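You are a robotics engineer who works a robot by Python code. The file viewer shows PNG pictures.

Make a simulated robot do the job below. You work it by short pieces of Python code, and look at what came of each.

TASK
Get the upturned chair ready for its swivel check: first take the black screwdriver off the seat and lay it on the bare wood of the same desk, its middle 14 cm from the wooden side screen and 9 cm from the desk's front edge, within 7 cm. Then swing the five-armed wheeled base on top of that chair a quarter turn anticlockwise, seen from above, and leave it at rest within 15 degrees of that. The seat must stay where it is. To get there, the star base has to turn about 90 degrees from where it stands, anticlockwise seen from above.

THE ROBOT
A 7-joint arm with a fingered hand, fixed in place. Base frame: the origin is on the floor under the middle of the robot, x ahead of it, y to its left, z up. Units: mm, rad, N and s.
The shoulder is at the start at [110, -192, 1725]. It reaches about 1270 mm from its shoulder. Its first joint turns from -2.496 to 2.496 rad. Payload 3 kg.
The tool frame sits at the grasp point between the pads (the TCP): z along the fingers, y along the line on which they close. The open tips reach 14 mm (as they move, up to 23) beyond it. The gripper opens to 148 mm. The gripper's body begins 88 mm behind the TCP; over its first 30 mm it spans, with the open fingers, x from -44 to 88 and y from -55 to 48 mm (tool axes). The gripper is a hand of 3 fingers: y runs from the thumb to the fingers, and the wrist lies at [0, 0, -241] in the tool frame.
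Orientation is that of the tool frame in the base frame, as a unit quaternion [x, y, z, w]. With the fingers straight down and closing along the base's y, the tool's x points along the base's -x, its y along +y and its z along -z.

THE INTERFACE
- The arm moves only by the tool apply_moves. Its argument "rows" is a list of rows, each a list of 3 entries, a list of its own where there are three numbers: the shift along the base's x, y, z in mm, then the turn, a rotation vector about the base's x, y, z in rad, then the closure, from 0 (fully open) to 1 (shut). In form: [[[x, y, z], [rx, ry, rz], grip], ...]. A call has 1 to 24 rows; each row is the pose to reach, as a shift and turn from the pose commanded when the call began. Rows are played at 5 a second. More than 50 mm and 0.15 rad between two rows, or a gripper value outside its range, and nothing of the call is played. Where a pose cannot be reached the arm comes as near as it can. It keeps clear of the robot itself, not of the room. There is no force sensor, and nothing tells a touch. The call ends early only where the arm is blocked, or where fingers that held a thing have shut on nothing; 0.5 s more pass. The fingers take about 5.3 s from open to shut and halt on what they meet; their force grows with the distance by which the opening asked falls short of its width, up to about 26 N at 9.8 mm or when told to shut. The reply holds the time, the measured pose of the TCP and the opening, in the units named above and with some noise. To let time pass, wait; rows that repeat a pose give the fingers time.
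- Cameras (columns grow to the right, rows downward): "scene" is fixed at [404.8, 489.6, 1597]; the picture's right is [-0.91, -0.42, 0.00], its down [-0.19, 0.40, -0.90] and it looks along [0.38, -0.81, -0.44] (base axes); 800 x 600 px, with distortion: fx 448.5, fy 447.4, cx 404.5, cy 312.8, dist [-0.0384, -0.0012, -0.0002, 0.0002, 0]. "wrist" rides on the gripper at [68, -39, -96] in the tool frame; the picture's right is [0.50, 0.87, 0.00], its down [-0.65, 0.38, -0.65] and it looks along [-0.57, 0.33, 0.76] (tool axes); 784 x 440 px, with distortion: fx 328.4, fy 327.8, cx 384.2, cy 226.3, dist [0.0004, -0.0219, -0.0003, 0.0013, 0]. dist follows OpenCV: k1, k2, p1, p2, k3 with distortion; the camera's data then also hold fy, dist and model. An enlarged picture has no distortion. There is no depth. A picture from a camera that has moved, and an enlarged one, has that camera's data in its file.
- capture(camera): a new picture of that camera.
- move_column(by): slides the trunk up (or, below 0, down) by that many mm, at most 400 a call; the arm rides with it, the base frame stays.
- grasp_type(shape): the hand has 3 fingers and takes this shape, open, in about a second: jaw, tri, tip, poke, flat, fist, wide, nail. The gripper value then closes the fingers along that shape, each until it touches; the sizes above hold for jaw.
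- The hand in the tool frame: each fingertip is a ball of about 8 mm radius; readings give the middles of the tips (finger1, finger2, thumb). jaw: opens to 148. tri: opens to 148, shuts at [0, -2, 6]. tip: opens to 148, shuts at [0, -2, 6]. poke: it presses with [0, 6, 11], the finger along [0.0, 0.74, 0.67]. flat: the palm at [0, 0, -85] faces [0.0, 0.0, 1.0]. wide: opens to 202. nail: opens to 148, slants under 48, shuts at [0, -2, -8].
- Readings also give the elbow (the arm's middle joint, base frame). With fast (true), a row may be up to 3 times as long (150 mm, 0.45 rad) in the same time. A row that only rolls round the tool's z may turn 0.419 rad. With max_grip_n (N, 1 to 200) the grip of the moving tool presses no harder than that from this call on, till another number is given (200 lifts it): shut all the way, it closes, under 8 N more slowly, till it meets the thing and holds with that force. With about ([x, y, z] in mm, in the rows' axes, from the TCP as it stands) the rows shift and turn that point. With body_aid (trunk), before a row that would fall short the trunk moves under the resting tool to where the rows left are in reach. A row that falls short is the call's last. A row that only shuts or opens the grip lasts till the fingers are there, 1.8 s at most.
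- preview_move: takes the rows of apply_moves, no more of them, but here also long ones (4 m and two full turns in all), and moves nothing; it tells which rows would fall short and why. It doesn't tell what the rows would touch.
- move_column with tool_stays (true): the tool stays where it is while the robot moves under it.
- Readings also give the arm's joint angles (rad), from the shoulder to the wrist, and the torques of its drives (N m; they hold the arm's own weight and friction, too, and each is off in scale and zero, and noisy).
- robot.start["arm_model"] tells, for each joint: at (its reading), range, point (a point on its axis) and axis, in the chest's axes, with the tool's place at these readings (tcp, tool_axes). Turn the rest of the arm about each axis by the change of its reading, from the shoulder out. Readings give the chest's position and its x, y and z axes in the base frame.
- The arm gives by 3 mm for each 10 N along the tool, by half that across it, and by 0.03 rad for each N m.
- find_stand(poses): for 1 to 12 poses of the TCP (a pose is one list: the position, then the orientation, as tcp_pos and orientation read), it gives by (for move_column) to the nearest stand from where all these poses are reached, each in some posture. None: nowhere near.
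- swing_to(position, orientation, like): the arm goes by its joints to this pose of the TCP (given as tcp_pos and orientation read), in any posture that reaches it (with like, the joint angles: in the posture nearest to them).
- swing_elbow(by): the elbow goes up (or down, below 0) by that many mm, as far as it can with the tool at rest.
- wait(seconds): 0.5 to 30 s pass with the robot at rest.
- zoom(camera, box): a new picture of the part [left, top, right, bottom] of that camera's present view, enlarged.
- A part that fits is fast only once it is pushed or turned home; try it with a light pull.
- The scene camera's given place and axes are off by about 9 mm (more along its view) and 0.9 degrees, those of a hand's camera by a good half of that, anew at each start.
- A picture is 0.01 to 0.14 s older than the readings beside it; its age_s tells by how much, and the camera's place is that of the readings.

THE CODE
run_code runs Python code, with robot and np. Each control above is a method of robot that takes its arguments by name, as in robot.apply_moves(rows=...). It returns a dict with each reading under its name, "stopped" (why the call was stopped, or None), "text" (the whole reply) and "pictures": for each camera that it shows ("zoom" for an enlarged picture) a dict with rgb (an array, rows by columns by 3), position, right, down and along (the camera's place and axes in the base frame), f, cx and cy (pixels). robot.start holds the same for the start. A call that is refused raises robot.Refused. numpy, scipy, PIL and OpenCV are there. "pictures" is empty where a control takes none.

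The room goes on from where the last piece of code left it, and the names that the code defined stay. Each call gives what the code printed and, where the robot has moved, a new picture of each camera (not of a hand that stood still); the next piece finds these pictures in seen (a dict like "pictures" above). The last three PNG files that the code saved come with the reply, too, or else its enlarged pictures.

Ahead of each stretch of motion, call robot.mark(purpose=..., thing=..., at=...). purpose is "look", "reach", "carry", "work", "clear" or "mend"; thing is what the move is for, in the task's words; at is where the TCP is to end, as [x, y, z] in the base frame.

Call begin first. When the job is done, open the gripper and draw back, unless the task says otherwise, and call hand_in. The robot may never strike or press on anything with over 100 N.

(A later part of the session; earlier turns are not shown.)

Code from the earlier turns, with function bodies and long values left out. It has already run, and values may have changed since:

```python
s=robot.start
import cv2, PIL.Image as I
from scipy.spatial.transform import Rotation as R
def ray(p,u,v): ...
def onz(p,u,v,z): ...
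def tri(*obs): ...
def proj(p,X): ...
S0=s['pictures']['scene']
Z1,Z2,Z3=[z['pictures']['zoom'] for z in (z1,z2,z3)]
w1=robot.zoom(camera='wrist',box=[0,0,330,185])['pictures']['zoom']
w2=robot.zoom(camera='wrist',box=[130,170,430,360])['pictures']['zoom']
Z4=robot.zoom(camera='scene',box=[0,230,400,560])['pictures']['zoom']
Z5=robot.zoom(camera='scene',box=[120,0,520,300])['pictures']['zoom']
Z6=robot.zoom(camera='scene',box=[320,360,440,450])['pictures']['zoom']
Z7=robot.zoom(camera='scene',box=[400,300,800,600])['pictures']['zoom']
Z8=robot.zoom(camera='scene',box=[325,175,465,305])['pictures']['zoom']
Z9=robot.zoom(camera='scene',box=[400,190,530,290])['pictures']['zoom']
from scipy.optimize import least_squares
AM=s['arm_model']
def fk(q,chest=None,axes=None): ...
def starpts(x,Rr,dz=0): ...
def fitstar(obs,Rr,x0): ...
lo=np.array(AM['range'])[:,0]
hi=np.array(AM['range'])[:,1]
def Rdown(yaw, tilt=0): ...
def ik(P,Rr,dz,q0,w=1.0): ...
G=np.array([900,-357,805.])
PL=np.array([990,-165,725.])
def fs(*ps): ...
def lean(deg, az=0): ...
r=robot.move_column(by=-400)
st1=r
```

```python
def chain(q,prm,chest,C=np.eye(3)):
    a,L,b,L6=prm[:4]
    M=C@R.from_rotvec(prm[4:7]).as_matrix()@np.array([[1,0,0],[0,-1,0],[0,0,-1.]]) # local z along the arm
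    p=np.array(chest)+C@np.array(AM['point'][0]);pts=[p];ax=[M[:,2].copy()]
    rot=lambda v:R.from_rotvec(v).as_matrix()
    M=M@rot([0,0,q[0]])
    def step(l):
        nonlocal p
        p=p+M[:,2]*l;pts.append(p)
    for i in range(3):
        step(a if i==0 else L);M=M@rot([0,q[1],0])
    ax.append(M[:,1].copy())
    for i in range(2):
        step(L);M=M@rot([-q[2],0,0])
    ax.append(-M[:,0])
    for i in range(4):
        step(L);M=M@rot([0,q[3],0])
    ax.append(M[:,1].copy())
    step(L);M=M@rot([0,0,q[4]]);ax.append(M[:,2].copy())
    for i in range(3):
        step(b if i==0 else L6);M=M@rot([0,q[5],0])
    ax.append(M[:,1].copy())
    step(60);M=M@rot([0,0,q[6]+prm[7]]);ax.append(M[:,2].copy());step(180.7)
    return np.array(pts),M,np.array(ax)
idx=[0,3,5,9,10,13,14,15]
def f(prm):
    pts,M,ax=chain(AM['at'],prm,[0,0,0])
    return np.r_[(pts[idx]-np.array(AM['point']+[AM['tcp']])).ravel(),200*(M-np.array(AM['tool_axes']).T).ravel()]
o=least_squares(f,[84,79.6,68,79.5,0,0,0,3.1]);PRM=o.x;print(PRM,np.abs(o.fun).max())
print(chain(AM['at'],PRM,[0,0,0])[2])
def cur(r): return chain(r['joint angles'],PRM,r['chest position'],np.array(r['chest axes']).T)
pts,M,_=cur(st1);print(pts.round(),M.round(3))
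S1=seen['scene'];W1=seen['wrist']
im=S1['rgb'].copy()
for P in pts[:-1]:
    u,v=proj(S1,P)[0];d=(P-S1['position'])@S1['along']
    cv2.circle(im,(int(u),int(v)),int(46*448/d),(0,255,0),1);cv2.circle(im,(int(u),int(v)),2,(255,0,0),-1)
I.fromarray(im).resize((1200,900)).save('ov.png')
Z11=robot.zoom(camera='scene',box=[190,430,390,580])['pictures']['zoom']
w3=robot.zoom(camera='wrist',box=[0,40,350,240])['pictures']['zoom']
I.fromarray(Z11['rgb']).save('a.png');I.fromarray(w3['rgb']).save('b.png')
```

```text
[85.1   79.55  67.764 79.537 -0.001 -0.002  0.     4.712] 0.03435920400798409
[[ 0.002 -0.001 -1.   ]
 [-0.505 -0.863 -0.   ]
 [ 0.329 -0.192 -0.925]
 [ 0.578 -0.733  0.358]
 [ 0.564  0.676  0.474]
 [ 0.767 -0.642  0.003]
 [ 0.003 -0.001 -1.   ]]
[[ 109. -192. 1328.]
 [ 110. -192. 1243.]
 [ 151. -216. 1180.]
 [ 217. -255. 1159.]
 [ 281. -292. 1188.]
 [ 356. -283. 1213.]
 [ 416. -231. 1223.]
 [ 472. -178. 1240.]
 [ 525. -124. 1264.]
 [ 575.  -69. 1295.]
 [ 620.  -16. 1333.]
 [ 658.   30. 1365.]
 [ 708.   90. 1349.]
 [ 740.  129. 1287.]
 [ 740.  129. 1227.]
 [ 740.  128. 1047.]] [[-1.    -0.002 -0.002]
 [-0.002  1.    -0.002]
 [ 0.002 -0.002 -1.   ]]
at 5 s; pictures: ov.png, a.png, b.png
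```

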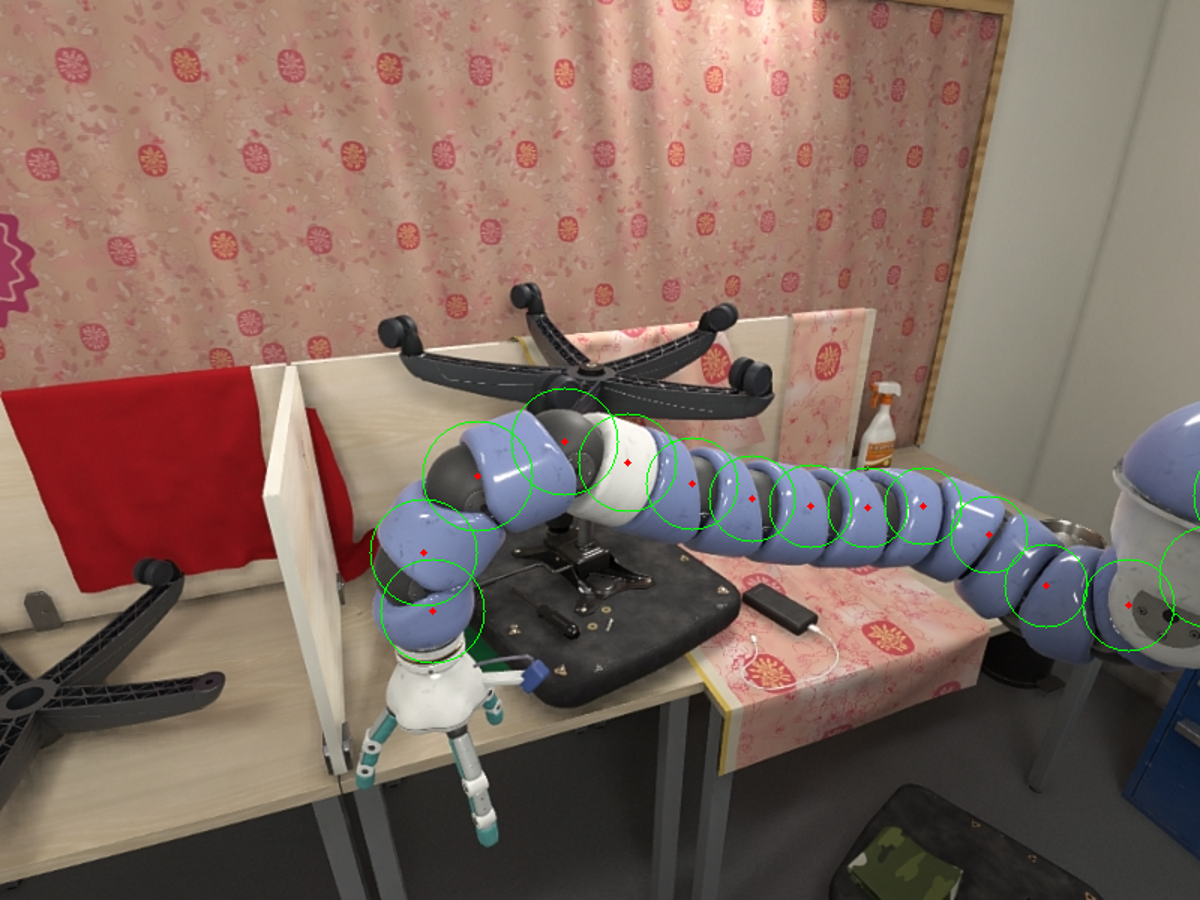

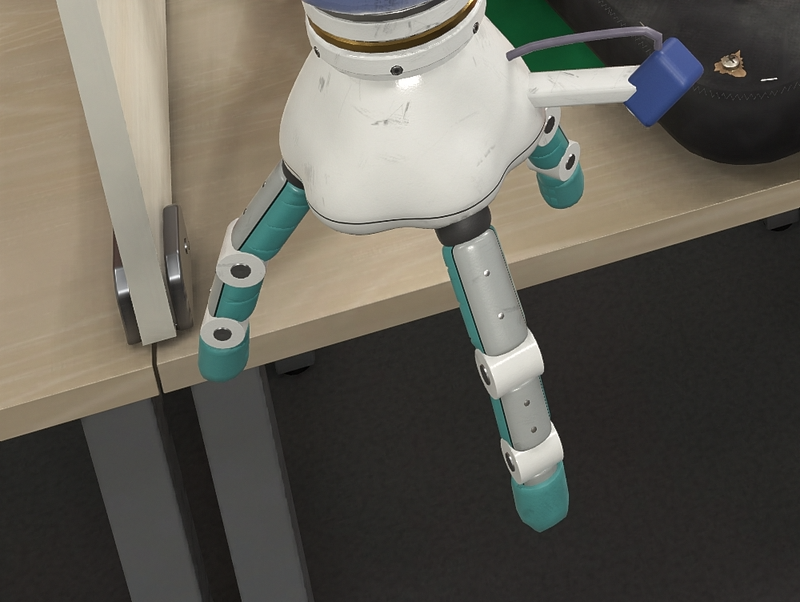

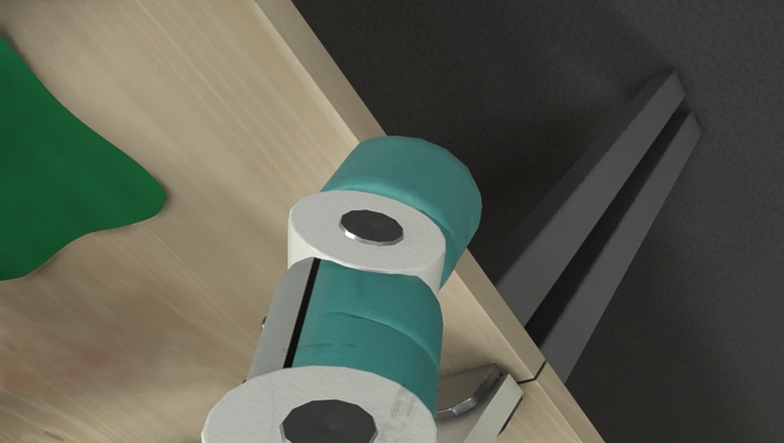

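```python
def corr(p,c):
    B=np.array([p['right'],p['down'],p['along']]).T
    B2=B@R.from_rotvec(c[3:]).as_matrix()
    q={k:v for k,v in p.items()}
    q['position']=np.array(p['position'])+B@c[:3];q['right'],q['down'],q['along']=B2.T
    return q
iss=lambda p:np.allclose(p['position'],S0['position'],atol=1)
def tips(r): return np.array(r['tcp_pos'])+R.from_quat(r['orientation']).apply(np.array(r['fingertips']))
known=[(Z5,354,569,tips(s)[0]),(Z5,145,529,tips(s)[1]),(Z5,381,487,tips(s)[2]),(Z11,540,508,tips(st1)[0]),(Z11,223,360,tips(st1)[1]),(Z11,561,189,tips(st1)[2])]
tracks={'green':[(Z3,405,340),(w1,505,158),(w3,166,203)],
'joint':[(Z3,211,511),(w1,696,287),(w3,536,379),(Z11,156,367)],
'stud':[(Z1,244,357),(w1,346,25)],'scr1':[(Z1,250,189),(w1,56,26)],'tip':[(Z1,234,268),(w1,216,43)],
'brs':[(Z3,312,93),(w1,200,314)],'spc':[(Z4,74,425),(w2,380,236),(W1,228,401)],'spa':[(Z4,306,400),(w2,327,75)],
'top1':[(Z4,391,179),(w2,192,163)],'top2':[(Z4,372,180),(w2,210,186)],
'bot1':[(Z11,176,337),(w3,509,374),(w1,685,283)],'bot2':[(Z11,143,345),(w3,523,392),(w1,691,297)]}
CS=np.zeros(6);CW=np.zeros(6)
def cc(p): return corr(p,CS if iss(p) else CW)
def ba():
    global CS,CW,PT
    names=list(tracks);X0=np.array([tri(*tracks[n])[0] for n in names])
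    def f(x):
        cs,cw=x[:6],x[6:12];X=x[12:].reshape(-1,3);r=[];cache={}
        def g(p):
            if id(p) not in cache: cache[id(p)]=corr(p,cs if iss(p) else cw)
            return cache[id(p)]
        for p,u,v,P in known:
            d=np.linalg.norm(P-p['position']);r+=list((proj(g(p),P)[0]-[u,v])/p['f']*d/1.8)
        for n,P in zip(names,X):
            for p,u,v in tracks[n]:
                d=np.linalg.norm(P-p['position']);sg=np.hypot(0.7,0.0012*d) if iss(p) else np.hypot(0.8,0.003*d)
                r+=list((proj(g(p),P)[0]-[u,v])/p['f']*((P-p['position'])@p['along'])/sg)
        r+=list(cs/[5,5,8,.01,.01,.01])+list(cw/[3,3,4,.006,.006,.006])
        return np.array(r)
    o=least_squares(f,np.r_[np.zeros(12),X0.ravel()],x_scale=np.r_[[1,1,1,.002,.002,.002]*2,np.ones(X0.size)],loss='soft_l1')
    CS,CW=o.x[:6],o.x[6:12];PT=dict(zip(names,o.x[12:].reshape(-1,3)))
    print('CS',CS,'CW',CW,'rms',np.sqrt(np.mean(o.fun**2)),'max',np.abs(o.fun).max())
    for n in names: print(n,PT[n].round(1))
ba()
print(tri(*tracks['green'][1:]),tri(*tracks['joint'][1:3]))
Z12=robot.zoom(camera='scene',box=[240,190,370,290])['pictures']['zoom']
```

```text
CS [-3.178 -6.749  6.672  0.01   0.009  0.   ] CW [-4.708 -5.132 -1.729  0.001 -0.002 -0.002] rms 0.4936487259517078 max 1.7106627801763408
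green [1017.6 -196.6  758.3]
joint [1053.3   25.   748.7]
stud [ 942.1 -298.9  846.7]
scr1 [1068.4 -514.8  843.2]
tip [1009.9 -392.9  850. ]
brs [1352.1 -464.7  800.8]
spc [1561.3  169.3  826.7]
spa [1285.8   31.6  860.7]
top1 [1053.6    8.3 1228.9]
top2 [1065.    20.9 1231.2]
bot1 [1052.     9.1  757. ]
bot2 [1064.8   21.4  757. ]
(array([1020.2, -188.6,  759.5]), [0.3, 0.3]) (array([1057.2,   32.4,  748.3]), [0.7, 0.7])
at 5 s; pictures: 044_zoom.png
```

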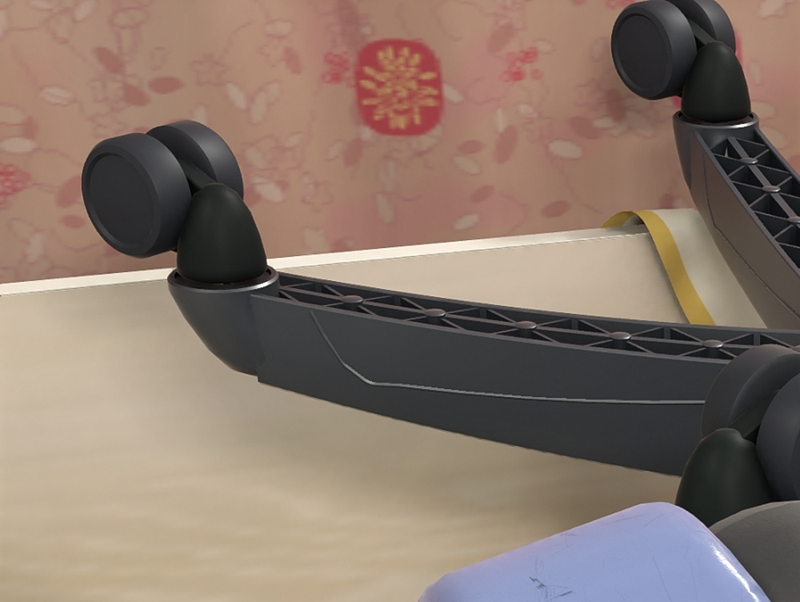

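```python
def layout(zs):
    z6=cc(Z6);z1c=cc(Z1);z3c=cc(Z3)
    print('tip',onz(z6,131,207,zs+12).round(),'neck',onz(z6,268,304,zs+14).round(),'end',onz(z6,431,420,zs+14).round())
    for n,u,v in [('scr1',165,48),('scr2',458,307),('scr3',747,179),('wash1',500,383),('wash2',561,309),('bolt',575,380),('stud',155,407),('stud2',357,578),('platecorner',458,338),('platecorner',420,318)]:
        print(n,onz(z6,u,v,zs).round())
    for z in (50,60,70): print(z,'column',onz(z1c,402,176,zs+z).round())
    for n,u,v in [('c front',330,490),('c left',66,215),('c back',420,78),('c right',735,280)]: print(n,onz(z1c,u,v,zs-5).round())
    for n,u,v in [('edge0',0,572),('edge joint',211,511),('edge1',500,427),('edge2',790,340),('green',405,340),('green2',515,310),('screen back',215,190)]: print(n,onz(z3c,u,v,750).round())
layout(838)
print('leg foot',onz(cc(Z7),568,445,0).round(),onz(cc(Z7),676,189,725).round())
obsS=[(Z8,236,487,0),(Z9,662,438,1),(Z9,433,183,2),(Z8,228,159,3),(Z12,223,277,4)]
for Rr in (290,300,310):
    x,r_=fitstar([(cc(p),u,v,k) for p,u,v,k in obsS],Rr,[925,-545,1240,110,0,0]);print(Rr,x,r_)
    print(starpts(x,Rr).round())
    for dz in (-30,-90,-380,-390): print(dz,starpts(x,0,dz)[0].round(),proj(cc(Z8),starpts(x,0,dz)[0]),proj(cc(Z1),starpts(x,0,dz)[0]))
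```

```text
tip [1010. -391.  850.] neck [ 923. -356.  852.] end [ 831. -319.  852.]
scr1 [1073. -520.  838.]
scr2 [ 860. -403.  838.]
scr3 [ 785. -537.  838.]
wash1 [ 824. -366.  838.]
wash2 [ 821. -419.  838.]
bolt [ 797. -380.  838.]
stud [ 940. -296.  838.]
stud2 [ 823. -245.  838.]
platecorner [ 851. -384.  838.]
platecorner [ 871. -389.  838.]
50 column [ 918. -531.  888.]
60 column [ 911. -517.  898.]
70 column [ 903. -503.  908.]
c front [ 819. -213.  833.]
c left [1209. -418.  833.]
c back [1027. -796.  833.]
c right [ 621. -580.  833.]
edge0 [1162.  140.  750.]
edge joint [1051.   27.  750.]
edge1 [ 877. -151.  750.]
edge2 [ 673. -365.  750.]
green [1022. -204.  750.]
green2 [ 945. -286.  750.]
screen back [1374. -309.  750.]
leg foot [ -166. -1158.     0.] [ -133. -1065.   725.]
290 [ 878.591 -486.217 1289.103  102.481    0.001   -0.047] [ 3.9  1.5 -4.5 -2.2  5.3  2.  -0.8 -0.5 -2.8 -0.4]
[[ 816. -203. 1286.]
 [ 590. -458. 1276.]
 [ 763. -752. 1283.]
 [1095. -678. 1299.]
 [1128. -339. 1301.]]
-30 [ 880. -486. 1259.] [[398.071 342.553]] [[ 415.705 -202.951]]
-90 [ 883. -486. 1199.] [[394.113 445.755]] [[ 412.858 -128.714]]
-380 [ 896. -486.  910.] [[377.348 882.899]] [[400.799 185.74 ]]
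-390 [ 897. -486.  900.] [[376.831 896.381]] [[400.427 195.439]]
300 [ 894.699 -519.632 1278.379  102.481    0.001   -0.047] [ 3.9  1.5 -4.5 -2.2  5.3  2.  -0.8 -0.5 -2.8 -0.4]
[[ 830. -227. 1276.]
 [ 596. -491. 1264.]
 [ 775. -795. 1273.]
 [1119. -718. 1289.]
 [1153. -367. 1291.]]
-30 [ 896. -520. 1248.] [[398.138 340.79 ]] [[ 415.754 -204.219]]
-90 [ 899. -520. 1188.] [[394.306 440.71 ]] [[ 412.997 -132.342]]
-380 [ 913. -519.  899.] [[378.008 865.684]] [[401.273 173.357]]
-390 [ 913. -519.  889.] [[377.504 878.835]] [[400.911 182.817]]
310 [ 910.806 -553.047 1267.655  102.481    0.001   -0.047] [ 3.9  1.5 -4.5 -2.2  5.3  2.  -0.8 -0.5 -2.8 -0.4]
[[ 844. -250. 1265.]
 [ 603. -523. 1253.]
 [ 787. -837. 1262.]
 [1143. -759. 1278.]
 [1178. -396. 1280.]]
-30 [ 912. -553. 1238.] [[398.202 339.141]] [[ 415.799 -205.405]]
-90 [ 915. -553. 1178.] [[394.488 435.981]] [[ 413.128 -135.745]]
-380 [ 929. -553.  888.] [[378.631 849.439]] [[401.722 161.671]]
-390 [ 929. -553.  878.] [[378.139 862.275]] [[401.367 170.905]]
at 5 s; pictures: none, as the robot has not moved
```

```python
XS,_=fitstar([(cc(p),u,v,k) for p,u,v,k in obsS],300,[925,-545,1240,110,0,0])
def armframe(k,extra=0):
    return R.from_rotvec([XS[4],XS[5],0])*R.from_euler('z',XS[3]+72*k+extra,degrees=True)
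def onarm(p,u,v,k,off):
    A=armframe(k).inv();o,d=ray(cc(p),u,v);o=A.apply(o-XS[:3]);d=A.apply(d)
    y=np.sign(o[1])*off;return (o+d*(y-o[1])/d[1]).round()
for u,v in [(258,381),(450,432),(680,475),(252,295),(450,327),(700,363)]: print(onarm(Z12,u,v,4,15))
for u,v in [(346,298),(431,313),(525,325),(617,336),(708,344)]: print('mid',onarm(Z12,u,v,4,0))
for u,v in [(585,535),(300,538),(40,518),(595,443),(300,425),(20,385)]: print(onarm(Z9,u,v,1,15))
for u,v in [(515,427),(433,422),(343,413),(255,403),(169,391),(89,376)]: print('mid',onarm(Z9,u,v,1,0))
print('caster',onarm(Z12,125,195,4,22),onarm(Z12,125,137,4,22))
from scipy.spatial import cKDTree
def starcloud(extra=0,ks=range(5)):
    P=[]
    for rr in np.arange(0,321,8.):
        top=np.interp(rr,[40,300],[-30,0]);bot=np.interp(rr,[40,280,320],[-92,-44,-10]);w=np.interp(rr,[40,300],[24,19])
        for y in (-w,0,w):
            for z in np.linspace(bot,top,7):P.append([rr,y,z])
    for a in np.arange(0,360,15):
        for z in (20,45,70): P.append([300+58*np.cos(np.radians(a)),58*np.sin(np.radians(a)),z])
    P=np.array(P)
    out=[armframe(k,extra).apply(P)+XS[:3] for k in ks]
    col=np.array([[26*np.cos(a),26*np.sin(a),z] for a in np.arange(0,6.28,.5) for z in np.arange(-430,-30,10)])
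    return np.vstack(out+[armframe(0).apply(col)+XS[:3]])
TS=cKDTree(starcloud())
E=np.array([-0.696,-0.718,0]);D=np.array([0.718,-0.696,0]);J0=np.array([1052,26,750.])
TSC=cKDTree(np.array([J0+9*E+D*a+[0,0,z] for a in np.arange(8,650,10) for z in np.arange(0,485,10)]))
CH0=np.array([3,-1.5,1641.5]);CAX=np.array(s['chest axes']).T
def ik(P,Rr,dz,q0,w=1.0,fix=None):
    ch=CH0+[0,0,dz];q0=np.clip(q0,lo+1e-3,hi-1e-3);Ri=Rr.inv()
    def f(q):
        pts,M,_=chain(q,PRM,ch,CAX)
        return np.r_[pts[-1]-P,300*(R.from_matrix(M)*Ri).as_rotvec(),w*(q-q0)*[1,3,2,4,1,3,1],0 if fix is None else 300*(q[2]-fix)]
    o=least_squares(f,q0,bounds=(lo,hi),max_nfev=60);return o.x,np.linalg.norm(o.fun[:6]),chain(o.x,PRM,ch,CAX)[0]
def clear(pts,T):
    Q=np.vstack([np.linspace(pts[i],pts[i+1],6) for i in range(3,14)]+[np.linspace(pts[14],pts[14]+(pts[15]-pts[14])*0.35,4)])
    return T.query(Q)[0].min()-50
G=np.array([872,-330,855.]);PL=np.array([962,-150,767.])
for dz in (-500,-600,-700,-800):
  for t in (10,15,20):
    for nm,P,Rr in [('grasp',G,Rdown(-22,t)),('place',PL,Rdown(15,t))]:
        q,e,pts=ik(np.array(P),Rr,dz,np.array(s['joint angles']))
        print(dz,t,nm,q.round(2),round(e,1),pts[9].round(),pts[11].round(),pts[12].round(),round(clear(pts,TS)),round(clear(pts,TSC)))
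```

```text
[286.  15. -40.]
[208.  15. -62.]
[111.  15. -81.]
[285.  15.  -3.]
[206.  15. -16.]
[102.  15. -30.]
mid [249.   0.  -8.]
mid [215.   0. -15.]
mid [176.   0. -19.]
mid [137.   0. -24.]
mid [ 98.   0. -27.]
[282. -15. -40.]
[165. -15. -70.]
[ 43. -15. -91.]
[281. -15.  -3.]
[160. -15. -23.]
[ 30. -15. -34.]
mid [244.   0.  -9.]
mid [210.   0. -15.]
mid [172.   0. -19.]
mid [133.  -0. -24.]
mid [ 93.   0. -27.]
mid [ 55.   0. -29.]
caster [331.  22.  40.] [328.  22.  63.]
-500 10 grasp [ 1.07  0.49 -0.63  0.15 -0.19 -0.66 -1.1 ] 0.1 [ 573. -337. 1076.] [ 696. -320. 1154.] [ 775. -315. 1146.] 41 330
-500 10 place [ 0.54  0.53 -0.39  0.05  0.02 -0.53 -1.59] 0.0 [ 658. -226. 1062.] [ 799. -191. 1091.] [ 872. -173. 1065.] 103 148
-500 15 grasp [ 0.99  0.43 -0.63  0.21 -0.47 -0.68 -1.23] 11.1 [ 573. -299. 1039.] [ 685. -298. 1134.] [ 765. -302. 1136.] 56 327
-500 15 place [ 0.69  0.52 -0.49  0.05 -0.   -0.5  -1.55] 0.0 [ 637. -241. 1055.] [ 776. -202. 1082.] [ 849. -181. 1057.] 112 156
-500 20 grasp [ 0.79  0.33 -0.63  0.31 -0.9  -0.68 -1.51] 6.7 [ 562. -220.  995.] [ 657. -250. 1104.] [ 731. -275. 1117.] 91 336
-500 20 place [ 0.83  0.52 -0.57  0.04 -0.02 -0.46 -1.52] 0.0 [ 616. -254. 1049.] [ 755. -210. 1072.] [ 827. -188. 1048.] 126 165
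-600 10 grasp [ 1.08  0.63 -0.57  0.1   0.24 -0.64 -1.01] 0.0 [ 573. -360. 1087.] [ 699. -331. 1158.] [ 777. -319. 1148.] 39 330
-600 10 place [ 0.52  0.58 -0.37  0.05  0.12 -0.58 -1.58] 0.0 [ 659. -228. 1032.] [ 794. -194. 1081.] [ 869. -174. 1062.] 112 148
-600 15 grasp [ 1.1   0.56 -0.63  0.17 -0.04 -0.68 -1.04] 0.8 [ 563. -346. 1041.] [ 673. -319. 1135.] [ 752. -309. 1136.] 63 333
-600 15 place [ 0.67  0.57 -0.47  0.06  0.12 -0.55 -1.54] 0.0 [ 639. -245. 1021.] [ 772. -205. 1071.] [ 846. -182. 1054.] 123 156
-600 20 grasp [ 1.07  0.54 -0.63  0.18 -0.15 -0.68 -1.08] 17.7 [ 566. -335. 1028.] [ 672. -311. 1127.] [ 751. -303. 1133.] 66 328
-600 20 place [ 0.81  0.57 -0.55  0.07  0.1  -0.52 -1.51] 0.0 [ 618. -258. 1011.] [ 750. -214. 1059.] [ 825. -189. 1045.] 137 165
-700 10 grasp [ 1.01  0.65 -0.5   0.13  0.3  -0.68 -1.02] 28.9 [ 574. -367. 1027.] [ 684. -341. 1120.] [ 763. -328. 1121.] 68 333
-700 10 place [ 0.4   0.63 -0.28  0.05  0.19 -0.62 -1.61] 0.0 [ 661. -220. 1005.] [ 790. -191. 1072.] [ 866. -174. 1060.] 122 148
-700 15 grasp [ 1.07  0.65 -0.55  0.15  0.25 -0.68 -1.  ] 13.7 [ 562. -363. 1024.] [ 668. -330. 1121.] [ 746. -316. 1124.] 76 335
-700 15 place [ 0.58  0.62 -0.39  0.07  0.22 -0.6  -1.55] 0.0 [ 643. -242.  991.] [ 768. -205. 1060.] [ 844. -183. 1051.] 133 156
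-700 20 grasp [ 1.12  0.65 -0.59  0.16  0.2  -0.68 -0.97] 0.0 [ 550. -357. 1020.] [ 652. -318. 1119.] [ 730. -303. 1125.] 84 337
-700 20 place [ 0.73  0.61 -0.48  0.09  0.22 -0.57 -1.51] 0.0 [ 625. -258.  976.] [ 747. -215. 1047.] [ 822. -190. 1041.] 146 165
-800 10 grasp [ 1.01  0.65 -0.47  0.17  0.35 -0.68 -1.02] 86.0 [ 562. -385.  947.] [ 657. -361. 1057.] [ 734. -347. 1070.] 117 343
-800 10 place [ 0.09  0.65 -0.07  0.08  0.1  -0.68 -1.72] 8.9 [ 663. -189.  959.] [ 778. -178. 1050.] [ 857. -170. 1048.] 147 149
-800 15 grasp [ 1.05  0.65 -0.5   0.18  0.3  -0.68 -1.01] 69.8 [ 554. -379.  946.] [ 645. -350. 1058.] [ 721. -335. 1074.] 124 344
-800 15 place [ 0.35  0.65 -0.23  0.09  0.22 -0.66 -1.61] 0.0 [ 650. -222.  953.] [ 762. -198. 1046.] [ 840. -181. 1047.] 145 156
-800 20 grasp [ 1.09  0.65 -0.54  0.19  0.25 -0.68 -1.  ] 53.6 [ 546. -372.  943.] [ 632. -338. 1058.] [ 708. -322. 1076.] 131 345
-800 20 place [ 0.55  0.65 -0.35  0.1   0.28 -0.63 -1.54] 0.0 [ 633. -247.  942.] [ 743. -213. 1034.] [ 819. -190. 1037.] 152 165
at 5 s; pictures: none, as the robot has not moved
```

```python
print('paddle',tri((cc(Z1),142,291),(cc(w1),308,142)),'sleeve',tri((cc(Z1),203,254),(cc(w1),224,86)))
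for u,v in [(113,285),(115,312),(135,314),(170,295),(172,268),(300,218),(330,235),(372,222)]: print(onz(cc(Z1),u,v,864).round(),end=' ')
print()
seatpoly=np.array([onz(cc(Z1),u,v,z)[:2] for u,v,z in [(57,230,815),(75,185,830),(130,150,835),(300,98,835),(420,72,835),(470,90,835),(735,262,830),(746,300,810),(720,350,790),(560,455,790),(400,530,790),(350,540,790),(305,525,790),(180,390,800),(70,270,805)]])
print(seatpoly.round())
from matplotlib.path import Path
```

```text
paddle (array([1047.8, -315.5,  866.2]), [0.8, 0.8]) sleeve (array([1032.6, -378.6,  866.8]), [1.4, 1.4])
[1077. -314.  864.] [1054. -285.  864.] [1038. -290.  864.] [1027. -323.  864.] [1046. -355.  864.] [ 986. -465.  864.] [ 949. -453.  864.] [ 925. -486.  864.] 
[[1220. -416.]
 [1236. -467.]
 [1221. -536.]
 [1121. -699.]
 [1031. -805.]
 [ 965. -791.]
 [ 629. -610.]
 [ 611. -587.]
 [ 619. -536.]
 [ 698. -359.]
 [ 776. -238.]
 [ 805. -214.]
 [ 841. -213.]
 [1001. -290.]
 [1179. -380.]]
Traceback (most recent call last):
  File "code17", line 6, in <module>
    from matplotlib.path import Path
ModuleNotFoundError: No module named 'matplotlib'
at 5 s; pictures: none, as the robot has not moved
```

```python
import time,math
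def Rx(a):c,s_=math.cos(a),math.sin(a);return np.array([[1,0,0],[0,c,-s_],[0,s_,c]])
def Ry(a):c,s_=math.cos(a),math.sin(a);return np.array([[c,0,s_],[0,1,0],[-s_,0,c]])
def Rz(a):c,s_=math.cos(a),math.sin(a);return np.array([[c,-s_,0],[s_,c,0],[0,0,1]])
M00=R.from_rotvec(PRM[4:7]).as_matrix()@np.diag([1,-1,-1.]);P00=np.array(AM['point'][0])
def chain(q,prm,chest,C=np.eye(3)):
    a,L,b,L6=prm[:4];pts=np.empty((16,3));p=chest+C@P00;pts[0]=p;M=C@M00@Rz(q[0])
    A,B,Cc,Dd=Ry(q[1]),Rx(-q[2]),Ry(q[3]),Ry(q[5])
    for i,(l,Rm) in enumerate([(a,A),(L,A),(L,A),(L,B),(L,B),(L,Cc),(L,Cc),(L,Cc),(L,Cc),(L,Rz(q[4])),(b,Dd),(L6,Dd),(L6,Dd),(60,Rz(q[6]+prm[7]))]):
        p=p+M[:,2]*l;pts[i+1]=p;M=M@Rm
    pts[15]=p+M[:,2]*180.7
    return pts,M,None
def segd(P,a,b):
    t=np.clip((P-a)@(b-a)/((b-a)@(b-a)),0,1);return np.linalg.norm(P-a-t[:,None]*(b-a),axis=1)
H0=np.array([843,-324,853.]);H1=np.array([912,-352,853.]);TIP=np.array([1010,-391,851.])
sp32=seatpoly.astype(np.float32)
def envd(P,driver=True):
    dd=np.array([-cv2.pointPolygonTest(sp32,(float(p[0]),float(p[1])),True) for p in P])
    dz=P[:,2]-838
    ds=np.where((dd>0)&(dz>0),np.hypot(dd,dz),np.maximum(dd,dz))
    L=[ds,P[:,2]-750,segd(P,np.array([986,-465,865.]),np.array([1070,-295,865.]))-8,segd(P,np.array([1040,-335,865.]),np.array([1050,-300,865.]))-17,np.linalg.norm(P-[940,-297,843],axis=1)-9]
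    if driver:L+=[segd(P,H0,H1)-15.5,segd(P,H1,TIP)-4]
    return np.min(L,0)
def ftips(rr): return np.array([[.866*rr,.5*rr,8],[-.866*rr,.5*rr,8],[0,-rr,8]])
def arch(pts): return np.vstack([np.linspace(pts[i],pts[i+1],4)[:-1] for i in range(10,14)])
WQ=np.array([750,1500,1100,1500,300,800,120.])
def plan(qa,qb,dz,N,body,brad,driver,cs=38,ce=18,init=None):
    ch=CH0+[0,0,dz]
    def f(x):
        Q=np.vstack([qa,x.reshape(-1,7),qb]);r=[(np.diff(Q,axis=0)*WQ).ravel()*0.04,(np.diff(Q,2,axis=0)*WQ).ravel()*0.15];T=[]
        for i,q in enumerate(Q):
            pts,M,_=chain(q,PRM,ch,CAX);T.append(pts[-1])
            if 0<i<N:
                r.append(np.maximum(0,cs-(TS.query(arch(pts))[0]-50)))
                r.append(np.maximum(0,ce-(envd(pts[-1]+body@M.T,driver)-brad)))
        r.append(np.diff(T,axis=0).ravel()*.1);r.append(np.diff(T,2,axis=0).ravel()*.2)
        return np.concatenate(r)
    x0=np.clip(np.linspace(qa,qb,N+1)[1:-1] if init is None else init,lo+.012,hi-.012).ravel()
    o=least_squares(f,x0,bounds=(np.tile(lo+.01,N-1),np.tile(hi-.01,N-1)),max_nfev=25,diff_step=1e-3,x_scale=np.tile(1/WQ,N-1))
    return np.vstack([qa,o.x.reshape(-1,7),qb])
def desc(M):
    z=M[:,2];t=np.degrees(np.arccos(-z[2]));az=np.degrees(np.arctan2(z[1],z[0]))
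    M2=lean(t,az).inv().as_matrix()@M
    return np.array([np.degrees(np.arctan2(-M2[1,0],-M2[0,0])),t,az])
def show(Q,dz,body,brad,driver):
    for q in Q:
        pts,M,_=chain(q,PRM,CH0+[0,0,dz],CAX)
        print(q.round(2),pts[-1].round(),desc(M).round(),'star',round(clear(pts,TS)),'env',round((envd(pts[-1]+body@M.T,driver)-brad).min()))
t0=time.time()
dz=-570
G=np.array([873,-328,861.])
qg,e,_=ik(G,Rdown(-22,9),dz,np.array([1.05,.58,-.57,.1,.1,-.64,-1.05]));print(e)
Q=plan(np.array(st1['joint angles']),qg,dz,12,ftips(52),9,True)
show(Q,dz,ftips(52),9,True);print(time.time()-t0)
```

```text
0.00037980829948118023
[ 0.53  0.65 -0.61  0.1   0.41 -0.69 -0.7 ] [740. 128. 875.] [   0.    0. -141.] star 220 env 108
[ 0.61  0.64 -0.61  0.11  0.42 -0.67 -0.85] [768.  99. 875.] [ 5.  5. 83.] star 176 env 103
[ 0.69  0.62 -0.61  0.11  0.43 -0.66 -1.  ] [792.  66. 877.] [10.  9. 79.] star 141 env 102
[ 0.76  0.61 -0.61  0.12  0.43 -0.65 -1.14] [812.  31. 880.] [14. 13. 74.] star 116 env 103
[ 0.83  0.59 -0.61  0.13  0.43 -0.64 -1.27] [831.  -6. 884.] [18. 16. 69.] star 95 env 106
[ 0.89  0.58 -0.62  0.14  0.42 -0.64 -1.38] [847. -44. 888.] [21. 19. 64.] star 72 env 110
[ 0.95  0.57 -0.62  0.15  0.4  -0.63 -1.48] [862. -84. 892.] [23. 21. 58.] star 52 env 93
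[ 1.    0.57 -0.62  0.15  0.37 -0.63 -1.54] [ 874. -125.  895.] [23. 22. 52.] star 39 env 67
[ 1.04  0.56 -0.62  0.16  0.33 -0.63 -1.56] [ 884. -168.  897.] [21. 22. 44.] star 38 env 43
[ 1.08  0.56 -0.62  0.16  0.27 -0.63 -1.54] [ 889. -215.  896.] [16. 21. 34.] star 37 env 32
[ 1.1   0.57 -0.62  0.15  0.2  -0.64 -1.44] [ 888. -265.  892.] [ 7. 18. 19.] star 36 env 15
[ 1.1   0.58 -0.6   0.14  0.15 -0.66 -1.24] [ 877. -317.  880.] [-9. 13. -3.] star 33 env 11
[ 1.05  0.6  -0.57  0.11  0.14 -0.66 -1.02] [ 873. -328.  861.] [-22.   9. -22.] star 31 env -1
3.3788907527923584
at 5 s; pictures: none, as the robot has not moved
```

```python
MG=np.array([.05,.02,.04,.03,.05,.02,.05])
def plan(qa,qb,dz,N,body,brad,driver,cs=38,ce=18,init=None):
    ch=CH0+[0,0,dz]
    def f(x):
        Q=np.vstack([qa,x.reshape(-1,7),qb]);r=[(np.diff(Q,axis=0)*WQ).ravel()*0.04,(np.diff(Q,2,axis=0)*WQ).ravel()*0.1];T=[];Ms=[]
        for i,q in enumerate(Q):
            pts,M,_=chain(q,PRM,ch,CAX);T.append(pts[-1]);Ms.append(M)
            if 0<i<N:
                r.append(np.maximum(0,cs-(TS.query(arch(pts))[0]-50)))
                r.append(np.maximum(0,ce-(envd(pts[-1]+body@M.T,driver)-brad)))
        r+=[np.diff(T,axis=0).ravel()*.1,np.diff(T,2,axis=0).ravel()*.2,np.diff(Ms,axis=0).ravel()*14,np.diff(Ms,2,axis=0).ravel()*25]
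        return np.concatenate(r)
    x0=np.clip(np.linspace(qa,qb,N+1)[1:-1] if init is None else init,lo+MG+.002,hi-MG-.002).ravel()
    o=least_squares(f,x0,bounds=(np.tile(lo+MG,N-1),np.tile(hi-MG,N-1)),max_nfev=40,diff_step=1e-3,x_scale=np.tile(1/WQ,N-1))
    return np.vstack([qa,o.x.reshape(-1,7),qb])
for dz in (-555,-575):
    qg,e,_=ik(G,Rdown(-22,9),dz,np.array([1.05,.58,-.57,.1,.1,-.64,-1.05]));print(dz,e)
    Q=plan(np.array(st1['joint angles']),qg,dz,14,ftips(52),9,True,ce=20)
    show(Q,dz,ftips(52),9,True)
    # carry
    Mg=Rdown(-22,9).as_matrix()
    body=np.vstack([ftips(30),(np.array([H0,H1,(H1+TIP)/2,TIP])-G)@Mg]);brad=np.array([9,9,9,15,15,4,4])
    qp,e,_=ik(np.array([964,-162,773.]),Rdown(20,9),dz,np.array([.52,.58,-.37,.05,.12,-.58,-1.58]));print(e)
    Q2=plan(qg,qp,dz,10,body,brad,False,cs=34,ce=20)
    show(Q2,dz,body,brad,False)
```

```text
-555 0.00046147492343278463
[ 0.53  0.65 -0.61  0.1   0.41 -0.69 -0.7 ] [740. 128. 890.] [   0.    0. -141.] star 214 env 123
[ 0.56  0.63 -0.59  0.1   0.41 -0.66 -0.75] [778. 109. 878.] [-2.  7. 92.] star 171 env 105
[ 0.6   0.61 -0.58  0.1   0.41 -0.65 -0.78] [801.  85. 874.] [-4.  9. 86.] star 145 env 98
[ 0.64  0.61 -0.57  0.1   0.39 -0.64 -0.8 ] [819.  58. 872.] [-5. 10. 79.] star 127 env 96
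[ 0.68  0.61 -0.58  0.1   0.38 -0.64 -0.81] [832.  29. 873.] [-7. 10. 72.] star 113 env 97
[ 0.72  0.61 -0.58  0.1   0.36 -0.64 -0.82] [843.  -0. 876.] [-9. 10. 62.] star 102 env 100
[ 0.76  0.61 -0.58  0.1   0.34 -0.64 -0.83] [854. -30. 878.] [-10.  10.  52.] star 91 env 103
[ 0.79  0.61 -0.58  0.11  0.32 -0.64 -0.84] [864. -61. 880.] [-12.  10.  43.] star 77 env 98
[ 0.83  0.61 -0.58  0.11  0.29 -0.63 -0.86] [875. -92. 881.] [-14.  11.  34.] star 64 env 71
[ 0.86  0.61 -0.59  0.11  0.27 -0.63 -0.88] [ 884. -124.  881.] [-15.  11.  26.] star 51 env 48
[ 0.89  0.6  -0.59  0.11  0.22 -0.63 -0.89] [ 892. -155.  879.] [-17.  12.  18.] star 40 env 27
[ 0.92  0.59 -0.59  0.12  0.16 -0.63 -0.92] [ 897. -191.  876.] [-18.  12.   7.] star 31 env 16
[ 1.    0.58 -0.59  0.12  0.16 -0.64 -0.96] [ 892. -249.  873.] [-20.  12.   8.] star 26 env 13
[ 1.08  0.58 -0.59  0.13  0.14 -0.65 -1.02] [ 876. -321.  873.] [-22.  10.  -4.] star 29 env 12
[ 1.07  0.59 -0.59  0.11  0.12 -0.65 -1.02] [ 873. -328.  861.] [-22.   9. -22.] star 30 env -1
0.0012748398855583715
[ 1.07  0.59 -0.59  0.11  0.12 -0.65 -1.02] [ 873. -328.  861.] [-22.   9. -22.] star 30 env 0
[ 1.11  0.57 -0.59  0.14  0.26 -0.66 -1.02] [ 864. -299.  881.] [-20.  12.  31.] star 31 env 18
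[ 1.11  0.56 -0.58  0.15  0.36 -0.66 -1.04] [ 863. -267.  889.] [-17.  17.  52.] star 34 env 19
[ 1.08  0.55 -0.56  0.15  0.42 -0.64 -1.1 ] [ 874. -239.  890.] [-12.  22.  58.] star 34 env 22
[ 1.02  0.55 -0.54  0.14  0.44 -0.63 -1.18] [ 890. -215.  885.] [-8. 25. 60.] star 34 env 19
[ 0.94  0.55 -0.5   0.13  0.43 -0.62 -1.26] [ 907. -196.  875.] [-3. 25. 61.] star 34 env 20
[ 0.85  0.55 -0.47  0.12  0.4  -0.61 -1.36] [ 922. -184.  859.] [ 2. 23. 60.] star 42 env 29
[ 0.77  0.55 -0.44  0.1   0.34 -0.6  -1.45] [ 934. -176.  839.] [ 6. 20. 58.] star 54 env 39
[ 0.68  0.56 -0.41  0.08  0.27 -0.59 -1.54] [ 946. -170.  818.] [11. 16. 52.] star 66 env 42
[ 0.59  0.56 -0.38  0.06  0.19 -0.58 -1.62] [ 955. -166.  795.] [15. 12. 42.] star 78 env 21
[ 0.5   0.56 -0.35  0.05  0.1  -0.56 -1.7 ] [ 964. -162.  773.] [20.  9. 20.] star 96 env 0
-575 0.0004232507405752312
[ 0.53  0.65 -0.61  0.1   0.41 -0.69 -0.7 ] [740. 128. 870.] [   0.    0. -141.] star 222 env 103
[ 0.56  0.63 -0.59  0.1   0.41 -0.66 -0.74] [776. 113. 859.] [-2.  6. 89.] star 186 env 86
[ 0.58  0.61 -0.57  0.1   0.39 -0.65 -0.76] [801.  93. 854.] [-4.  9. 83.] star 165 env 79
[ 0.61  0.61 -0.57  0.1   0.37 -0.64 -0.77] [818.  70. 853.] [-7. 10. 76.] star 150 env 77
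[ 0.64  0.61 -0.57  0.1   0.35 -0.64 -0.76] [831.  45. 855.] [-9. 10. 66.] star 137 env 80
[ 0.67  0.61 -0.57  0.11  0.32 -0.65 -0.76] [842.  18. 859.] [-11.   9.  54.] star 127 env 85
[ 0.7   0.61 -0.58  0.11  0.29 -0.65 -0.76] [850. -11. 864.] [-13.   8.  39.] star 117 env 91
[ 0.73  0.61 -0.58  0.11  0.26 -0.66 -0.75] [857. -40. 869.] [-15.   8.  23.] star 106 env 98
[ 0.77  0.61 -0.58  0.11  0.23 -0.66 -0.76] [864. -72. 874.] [-17.   9.  10.] star 94 env 86
[ 0.81  0.61 -0.59  0.12  0.21 -0.66 -0.77] [ 871. -106.  876.] [-19.   9.   1.] star 78 env 57
[ 0.86  0.61 -0.59  0.12  0.2  -0.66 -0.79] [ 877. -143.  877.] [-21.  10.  -2.] star 60 env 30
[ 0.92  0.61 -0.59  0.12  0.2  -0.65 -0.82] [ 884. -188.  875.] [-22.  11.   2.] star 36 env 16
[ 1.    0.6  -0.59  0.12  0.21 -0.64 -0.88] [ 887. -246.  874.] [-24.  12.   6.] star 28 env 14
[ 1.08  0.6  -0.59  0.13  0.18 -0.66 -0.98] [ 873. -318.  876.] [-23.  11.  -8.] star 31 env 12
[ 1.05  0.6  -0.57  0.11  0.15 -0.66 -1.02] [ 873. -328.  861.] [-22.   9. -22.] star 31 env -1
0.001596968236081467
[ 1.05  0.6  -0.57  0.11  0.15 -0.66 -1.02] [ 873. -328.  861.] [-22.   9. -22.] star 31 env 0
[ 1.1   0.59 -0.59  0.13  0.27 -0.66 -0.97] [ 867. -295.  881.] [-22.  11.  19.] star 32 env 19
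[ 1.1   0.58 -0.59  0.14  0.35 -0.66 -0.97] [ 865. -262.  889.] [-19.  15.  40.] star 33 env 18
[ 1.07  0.58 -0.58  0.15  0.38 -0.64 -1.01] [ 875. -233.  889.] [-15.  19.  47.] star 34 env 21
[ 1.02  0.57 -0.56  0.14  0.39 -0.63 -1.09] [ 889. -210.  884.] [-11.  21.  50.] star 34 env 20
[ 0.94  0.57 -0.53  0.13  0.38 -0.62 -1.18] [ 905. -192.  872.] [-6. 21. 51.] star 35 env 20
[ 0.86  0.57 -0.5   0.11  0.36 -0.61 -1.28] [ 919. -180.  855.] [-1. 19. 51.] star 45 env 31
[ 0.77  0.57 -0.46  0.1   0.31 -0.6  -1.39] [ 932. -173.  836.] [ 4. 17. 49.] star 58 env 41
[ 0.68  0.57 -0.42  0.08  0.26 -0.59 -1.5 ] [ 945. -168.  815.] [10. 14. 45.] star 70 env 40
[ 0.59  0.57 -0.38  0.06  0.19 -0.58 -1.6 ] [ 955. -165.  794.] [15. 11. 36.] star 81 env 20
[ 0.49  0.57 -0.34  0.05  0.12 -0.57 -1.7 ] [ 964. -162.  773.] [20.  9. 20.] star 98 env 0
at 5 s; pictures: none, as the robot has not moved
```

```python
robot.mark(purpose='reach',thing='black screwdriver',at=[873,-328,861])
r=robot.move_column(by=-165);print(r['text'])
st2=r
from scipy.interpolate import PchipInterpolator, CubicSpline
def Rk(yaw,t,az): return lean(t,az)*Rdown(yaw)
CP=np.array(r['tcp_pos']);CR=R.from_quat(r['orientation'])
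def spline(keys,step=30,rstep=0.09,ease=True):
    P=np.array([k[0] for k in keys],float);R0=keys[0][1]
    V=np.array([(k[1]*R0.inv()).as_rotvec() for k in keys])
    d=np.maximum(np.linalg.norm(np.diff(P,axis=0),axis=1)/step,np.linalg.norm(np.diff(V,axis=0),axis=1)/rstep)
    t=np.r_[0,np.cumsum(d)];n=int(np.ceil(t[-1]))+(2 if ease else 0)
    w=np.ones(n)
    if ease and n>3: w[0]=w[-1]=.35;w[1]=w[-2]=.75
    u=np.cumsum(w)/w.sum()*t[-1]
    F=PchipInterpolator(t,np.c_[P,V])(u)
    return [(f[:3],R.from_rotvec(f[3:])*R0) for f in F]
def torows(path,g0,g1):
    n=len(path)
    return [[[round(float(a),2) for a in P-CP],[round(float(a),4) for a in (Rr*CR.inv()).as_rotvec()],round(float(g0+(g1-g0)*(i+1)/n),3)] for i,(P,Rr) in enumerate(path)]
def check(path,r,body,brad,driver):
    q=np.array(r['joint angles']);dz=r['chest position'][2]-CH0[2]
    for P,Rr in path:
        q,e,pts=ik(P,Rr,dz,q)
        print(q.round(2),round(e,1),P.round(),desc(Rr.as_matrix()).round(),'star',round(clear(pts,TS)),'scr',round(clear(pts,TSC)),'env',(envd(P+Rr.apply(body),driver)-brad).round())
path=spline([(CP,CR),([825,15,884],Rk(-11,9,45)),([872,-125,890],Rk(-22,15,25))],step=36)
check(path,r,ftips(52),9,True)
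print(robot.preview_move(rows=torows(path,0,.4))['text'])
```

```text
clock: 7.9
tcp_pos: [743.6, 126.2, 881.9]
orientation: [0.0, 1.0, 0.0, -0.001]
finger_gap: 147.9
shape: jaw
fingertips: [[71.3, 41.3, 6.2], [-70.6, 40.8, 6.1], [0.4, -81.2, 5.8]]
joint angles: [0.524, 0.656, -0.606, 0.098, 0.426, -0.688, -0.698]
joint torques: [-0.51, 10.95, 5.19, 6.91, 0.18, -0.37, -0.07]
elbow: [573.8, -69.4, 1129.2]
trunk travel left (down, up): [-278.0, 612.0]
chest position: [2.2, -0.5, 1071.8]
chest axes: [[1.0, 0.0, -0.0021], [0.0, 1.0, 0.0009], [0.0021, -0.0009, 1.0]]
[ 0.56  0.65 -0.61  0.1   0.4  -0.68 -0.71] 6.9 [752. 117. 882.] [-1.  1. 64.] star 204 scr 266 env [115. 116. 114.]
[ 0.58  0.64 -0.6   0.1   0.4  -0.68 -0.71] 0.0 [770.  97. 882.] [-3.  3. 58.] star 182 scr 245 env [115. 117. 113.]
[ 0.64  0.64 -0.61  0.11  0.39 -0.67 -0.71] 0.0 [792.  69. 883.] [-6.  5. 54.] star 156 scr 220 env [116. 120. 111.]
[ 0.7   0.63 -0.61  0.11  0.38 -0.66 -0.72] 0.0 [811.  41. 883.] [-9.  8. 49.] star 134 scr 201 env [116. 122. 111.]
[ 0.75  0.63 -0.62  0.11  0.37 -0.65 -0.72] 0.0 [827.  11. 884.] [-11.   9.  44.] star 117 scr 188 env [117. 125. 110.]
[ 0.81  0.63 -0.62  0.12  0.35 -0.64 -0.72] 0.0 [841. -21. 885.] [-14.  11.  39.] star 103 scr 183 env [117. 127. 111.]
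[ 0.86  0.62 -0.63  0.12  0.34 -0.63 -0.72] 0.0 [853. -53. 886.] [-17.  12.  34.] star 89 scr 183 env [118. 130. 107.]
[ 0.89  0.59 -0.63  0.14  0.24 -0.65 -0.73] 0.0 [863. -87. 888.] [-19.  14.  30.] star 73 scr 191 env [119. 133.  77.]
[ 0.9   0.57 -0.63  0.16  0.16 -0.67 -0.75] 0.0 [ 870. -113.  889.] [-21.  15.  27.] star 63 scr 201 env [120. 135.  55.]
[ 0.91  0.56 -0.63  0.17  0.12 -0.67 -0.76] 0.0 [ 872. -125.  890.] [-22.  15.  25.] star 59 scr 207 env [120. 125.  47.]
every row is in reach
fingertips at the last pose, as now bent (base frame): [[823.0, -58.0, 878.0], [951.0, -113.0, 903.0], [844.0, -198.0, 868.0]]
at 8 s; pictures: scene, wrist
```

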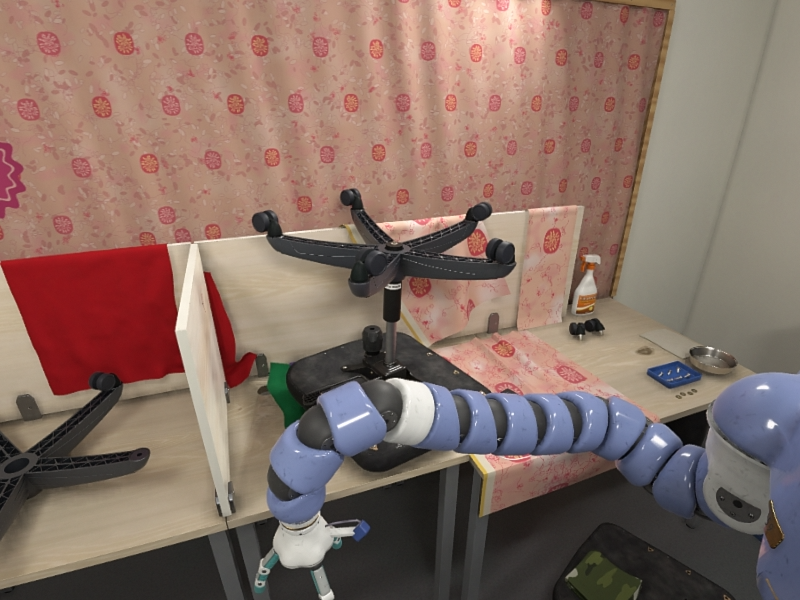

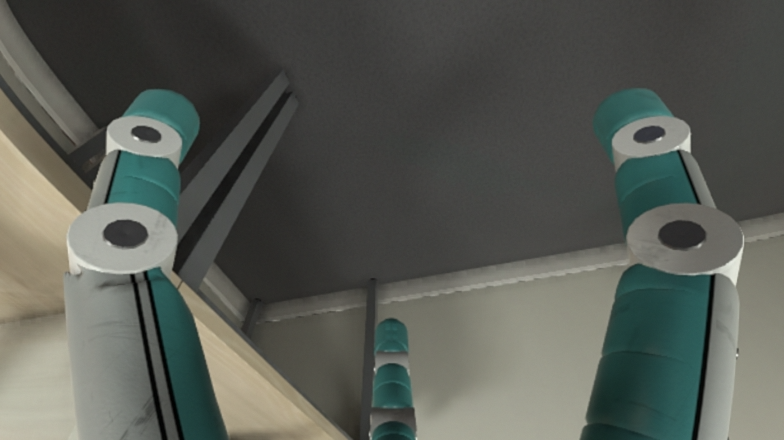

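```python
GRIP=0
def go(path,g1=None,**kw):
    global CP,CR,GRIP
    g1=GRIP if g1 is None else g1
    r=robot.apply_moves(rows=torows(path,GRIP,g1),**kw)
    CP,CR=path[-1];GRIP=g1
    print(r['text']);print('stopped',r['stopped'],'cmd',CP.round(1),'err',(np.array(r['tcp_pos'])-CP).round(1),(R.from_quat(r['orientation'])*CR.inv()).as_rotvec().round(3),'star',round(clear(cur(r)[0],TS)))
    return r
W2=seen['wrist']
path=spline([(CP,CR),([830,15,882],Rk(-11,9,45)),([882,-125,888],Rk(-22,15,25))],step=36)
print(robot.preview_move(rows=torows(path,0,.4))['text'])
st3=go(path,.4)
```

```text
every row is in reach
fingertips at the last pose, as now bent (base frame): [[833.0, -58.0, 876.0], [961.0, -113.0, 901.0], [854.0, -198.0, 866.0]]
clock: 10.7
tcp_pos: [881.5, -123.7, 887.2]
orientation: [0.189, 0.973, 0.076, 0.107]
finger_gap: 88.9
shape: jaw
fingertips: [[42.1, 24.9, 5.9], [-41.9, 25.0, 6.7], [-0.1, -53.8, 5.5]]
joint angles: [0.909, 0.567, -0.625, 0.155, 0.154, -0.654, -0.754]
joint torques: [-0.32, 15.5, 1.09, 4.82, 0.29, 0.76, -0.04]
elbow: [588.0, -255.1, 1080.2]
joints allow a turn about the tool's z of: [3.665, -2.269]
trunk travel left (down, up): [-278.0, 612.0]
chest position: [2.8, -1.7, 1076.9]
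chest axes: [[1.0, -0.0001, -0.0022], [0.0002, 1.0, 0.0016], [0.0022, -0.0016, 1.0]]
stopped None cmd [ 882. -125.  888.] err [-0.5  1.3 -0.8] [-0.002 -0.003 -0.   ] star 59
at 11 s; pictures: scene, wrist
```

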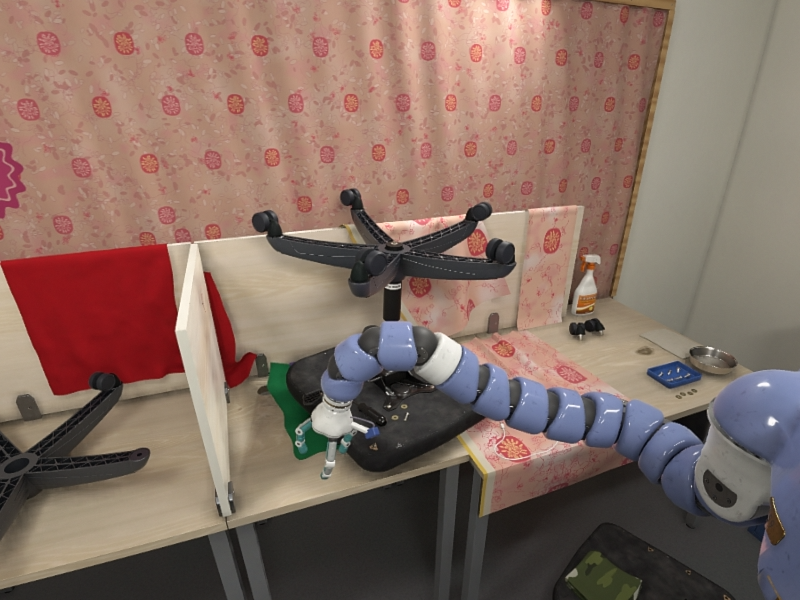

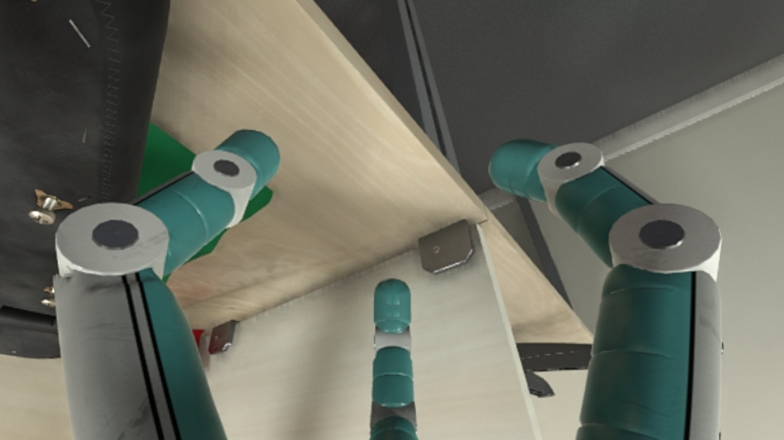

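```python
W3=seen['wrist']
w4=robot.zoom(camera='wrist',box=[0,0,420,236])['pictures']['zoom']
w5=robot.zoom(camera='wrist',box=[360,170,580,294])['pictures']['zoom']
Z13=robot.zoom(camera='scene',box=[270,385,410,490])['pictures']['zoom']
print(proj(cc(Z13),tips(st3)),proj(cc(W3),tips(st3)),proj(cc(w4),PT['stud']),proj(cc(w5),[PT['joint'],PT['bot1']]))
```

```text
[[313.728 517.97 ]
 [193.32  372.032]
 [416.07  370.711]] [[522.253 168.632]
 [396.837 295.597]
 [264.861 161.784]] [[163.096 422.056]] [[458.769 172.345]
 [418.965 189.832]]
at 11 s; pictures: 051_zoom.png, 052_zoom.png, 053_zoom.png
```

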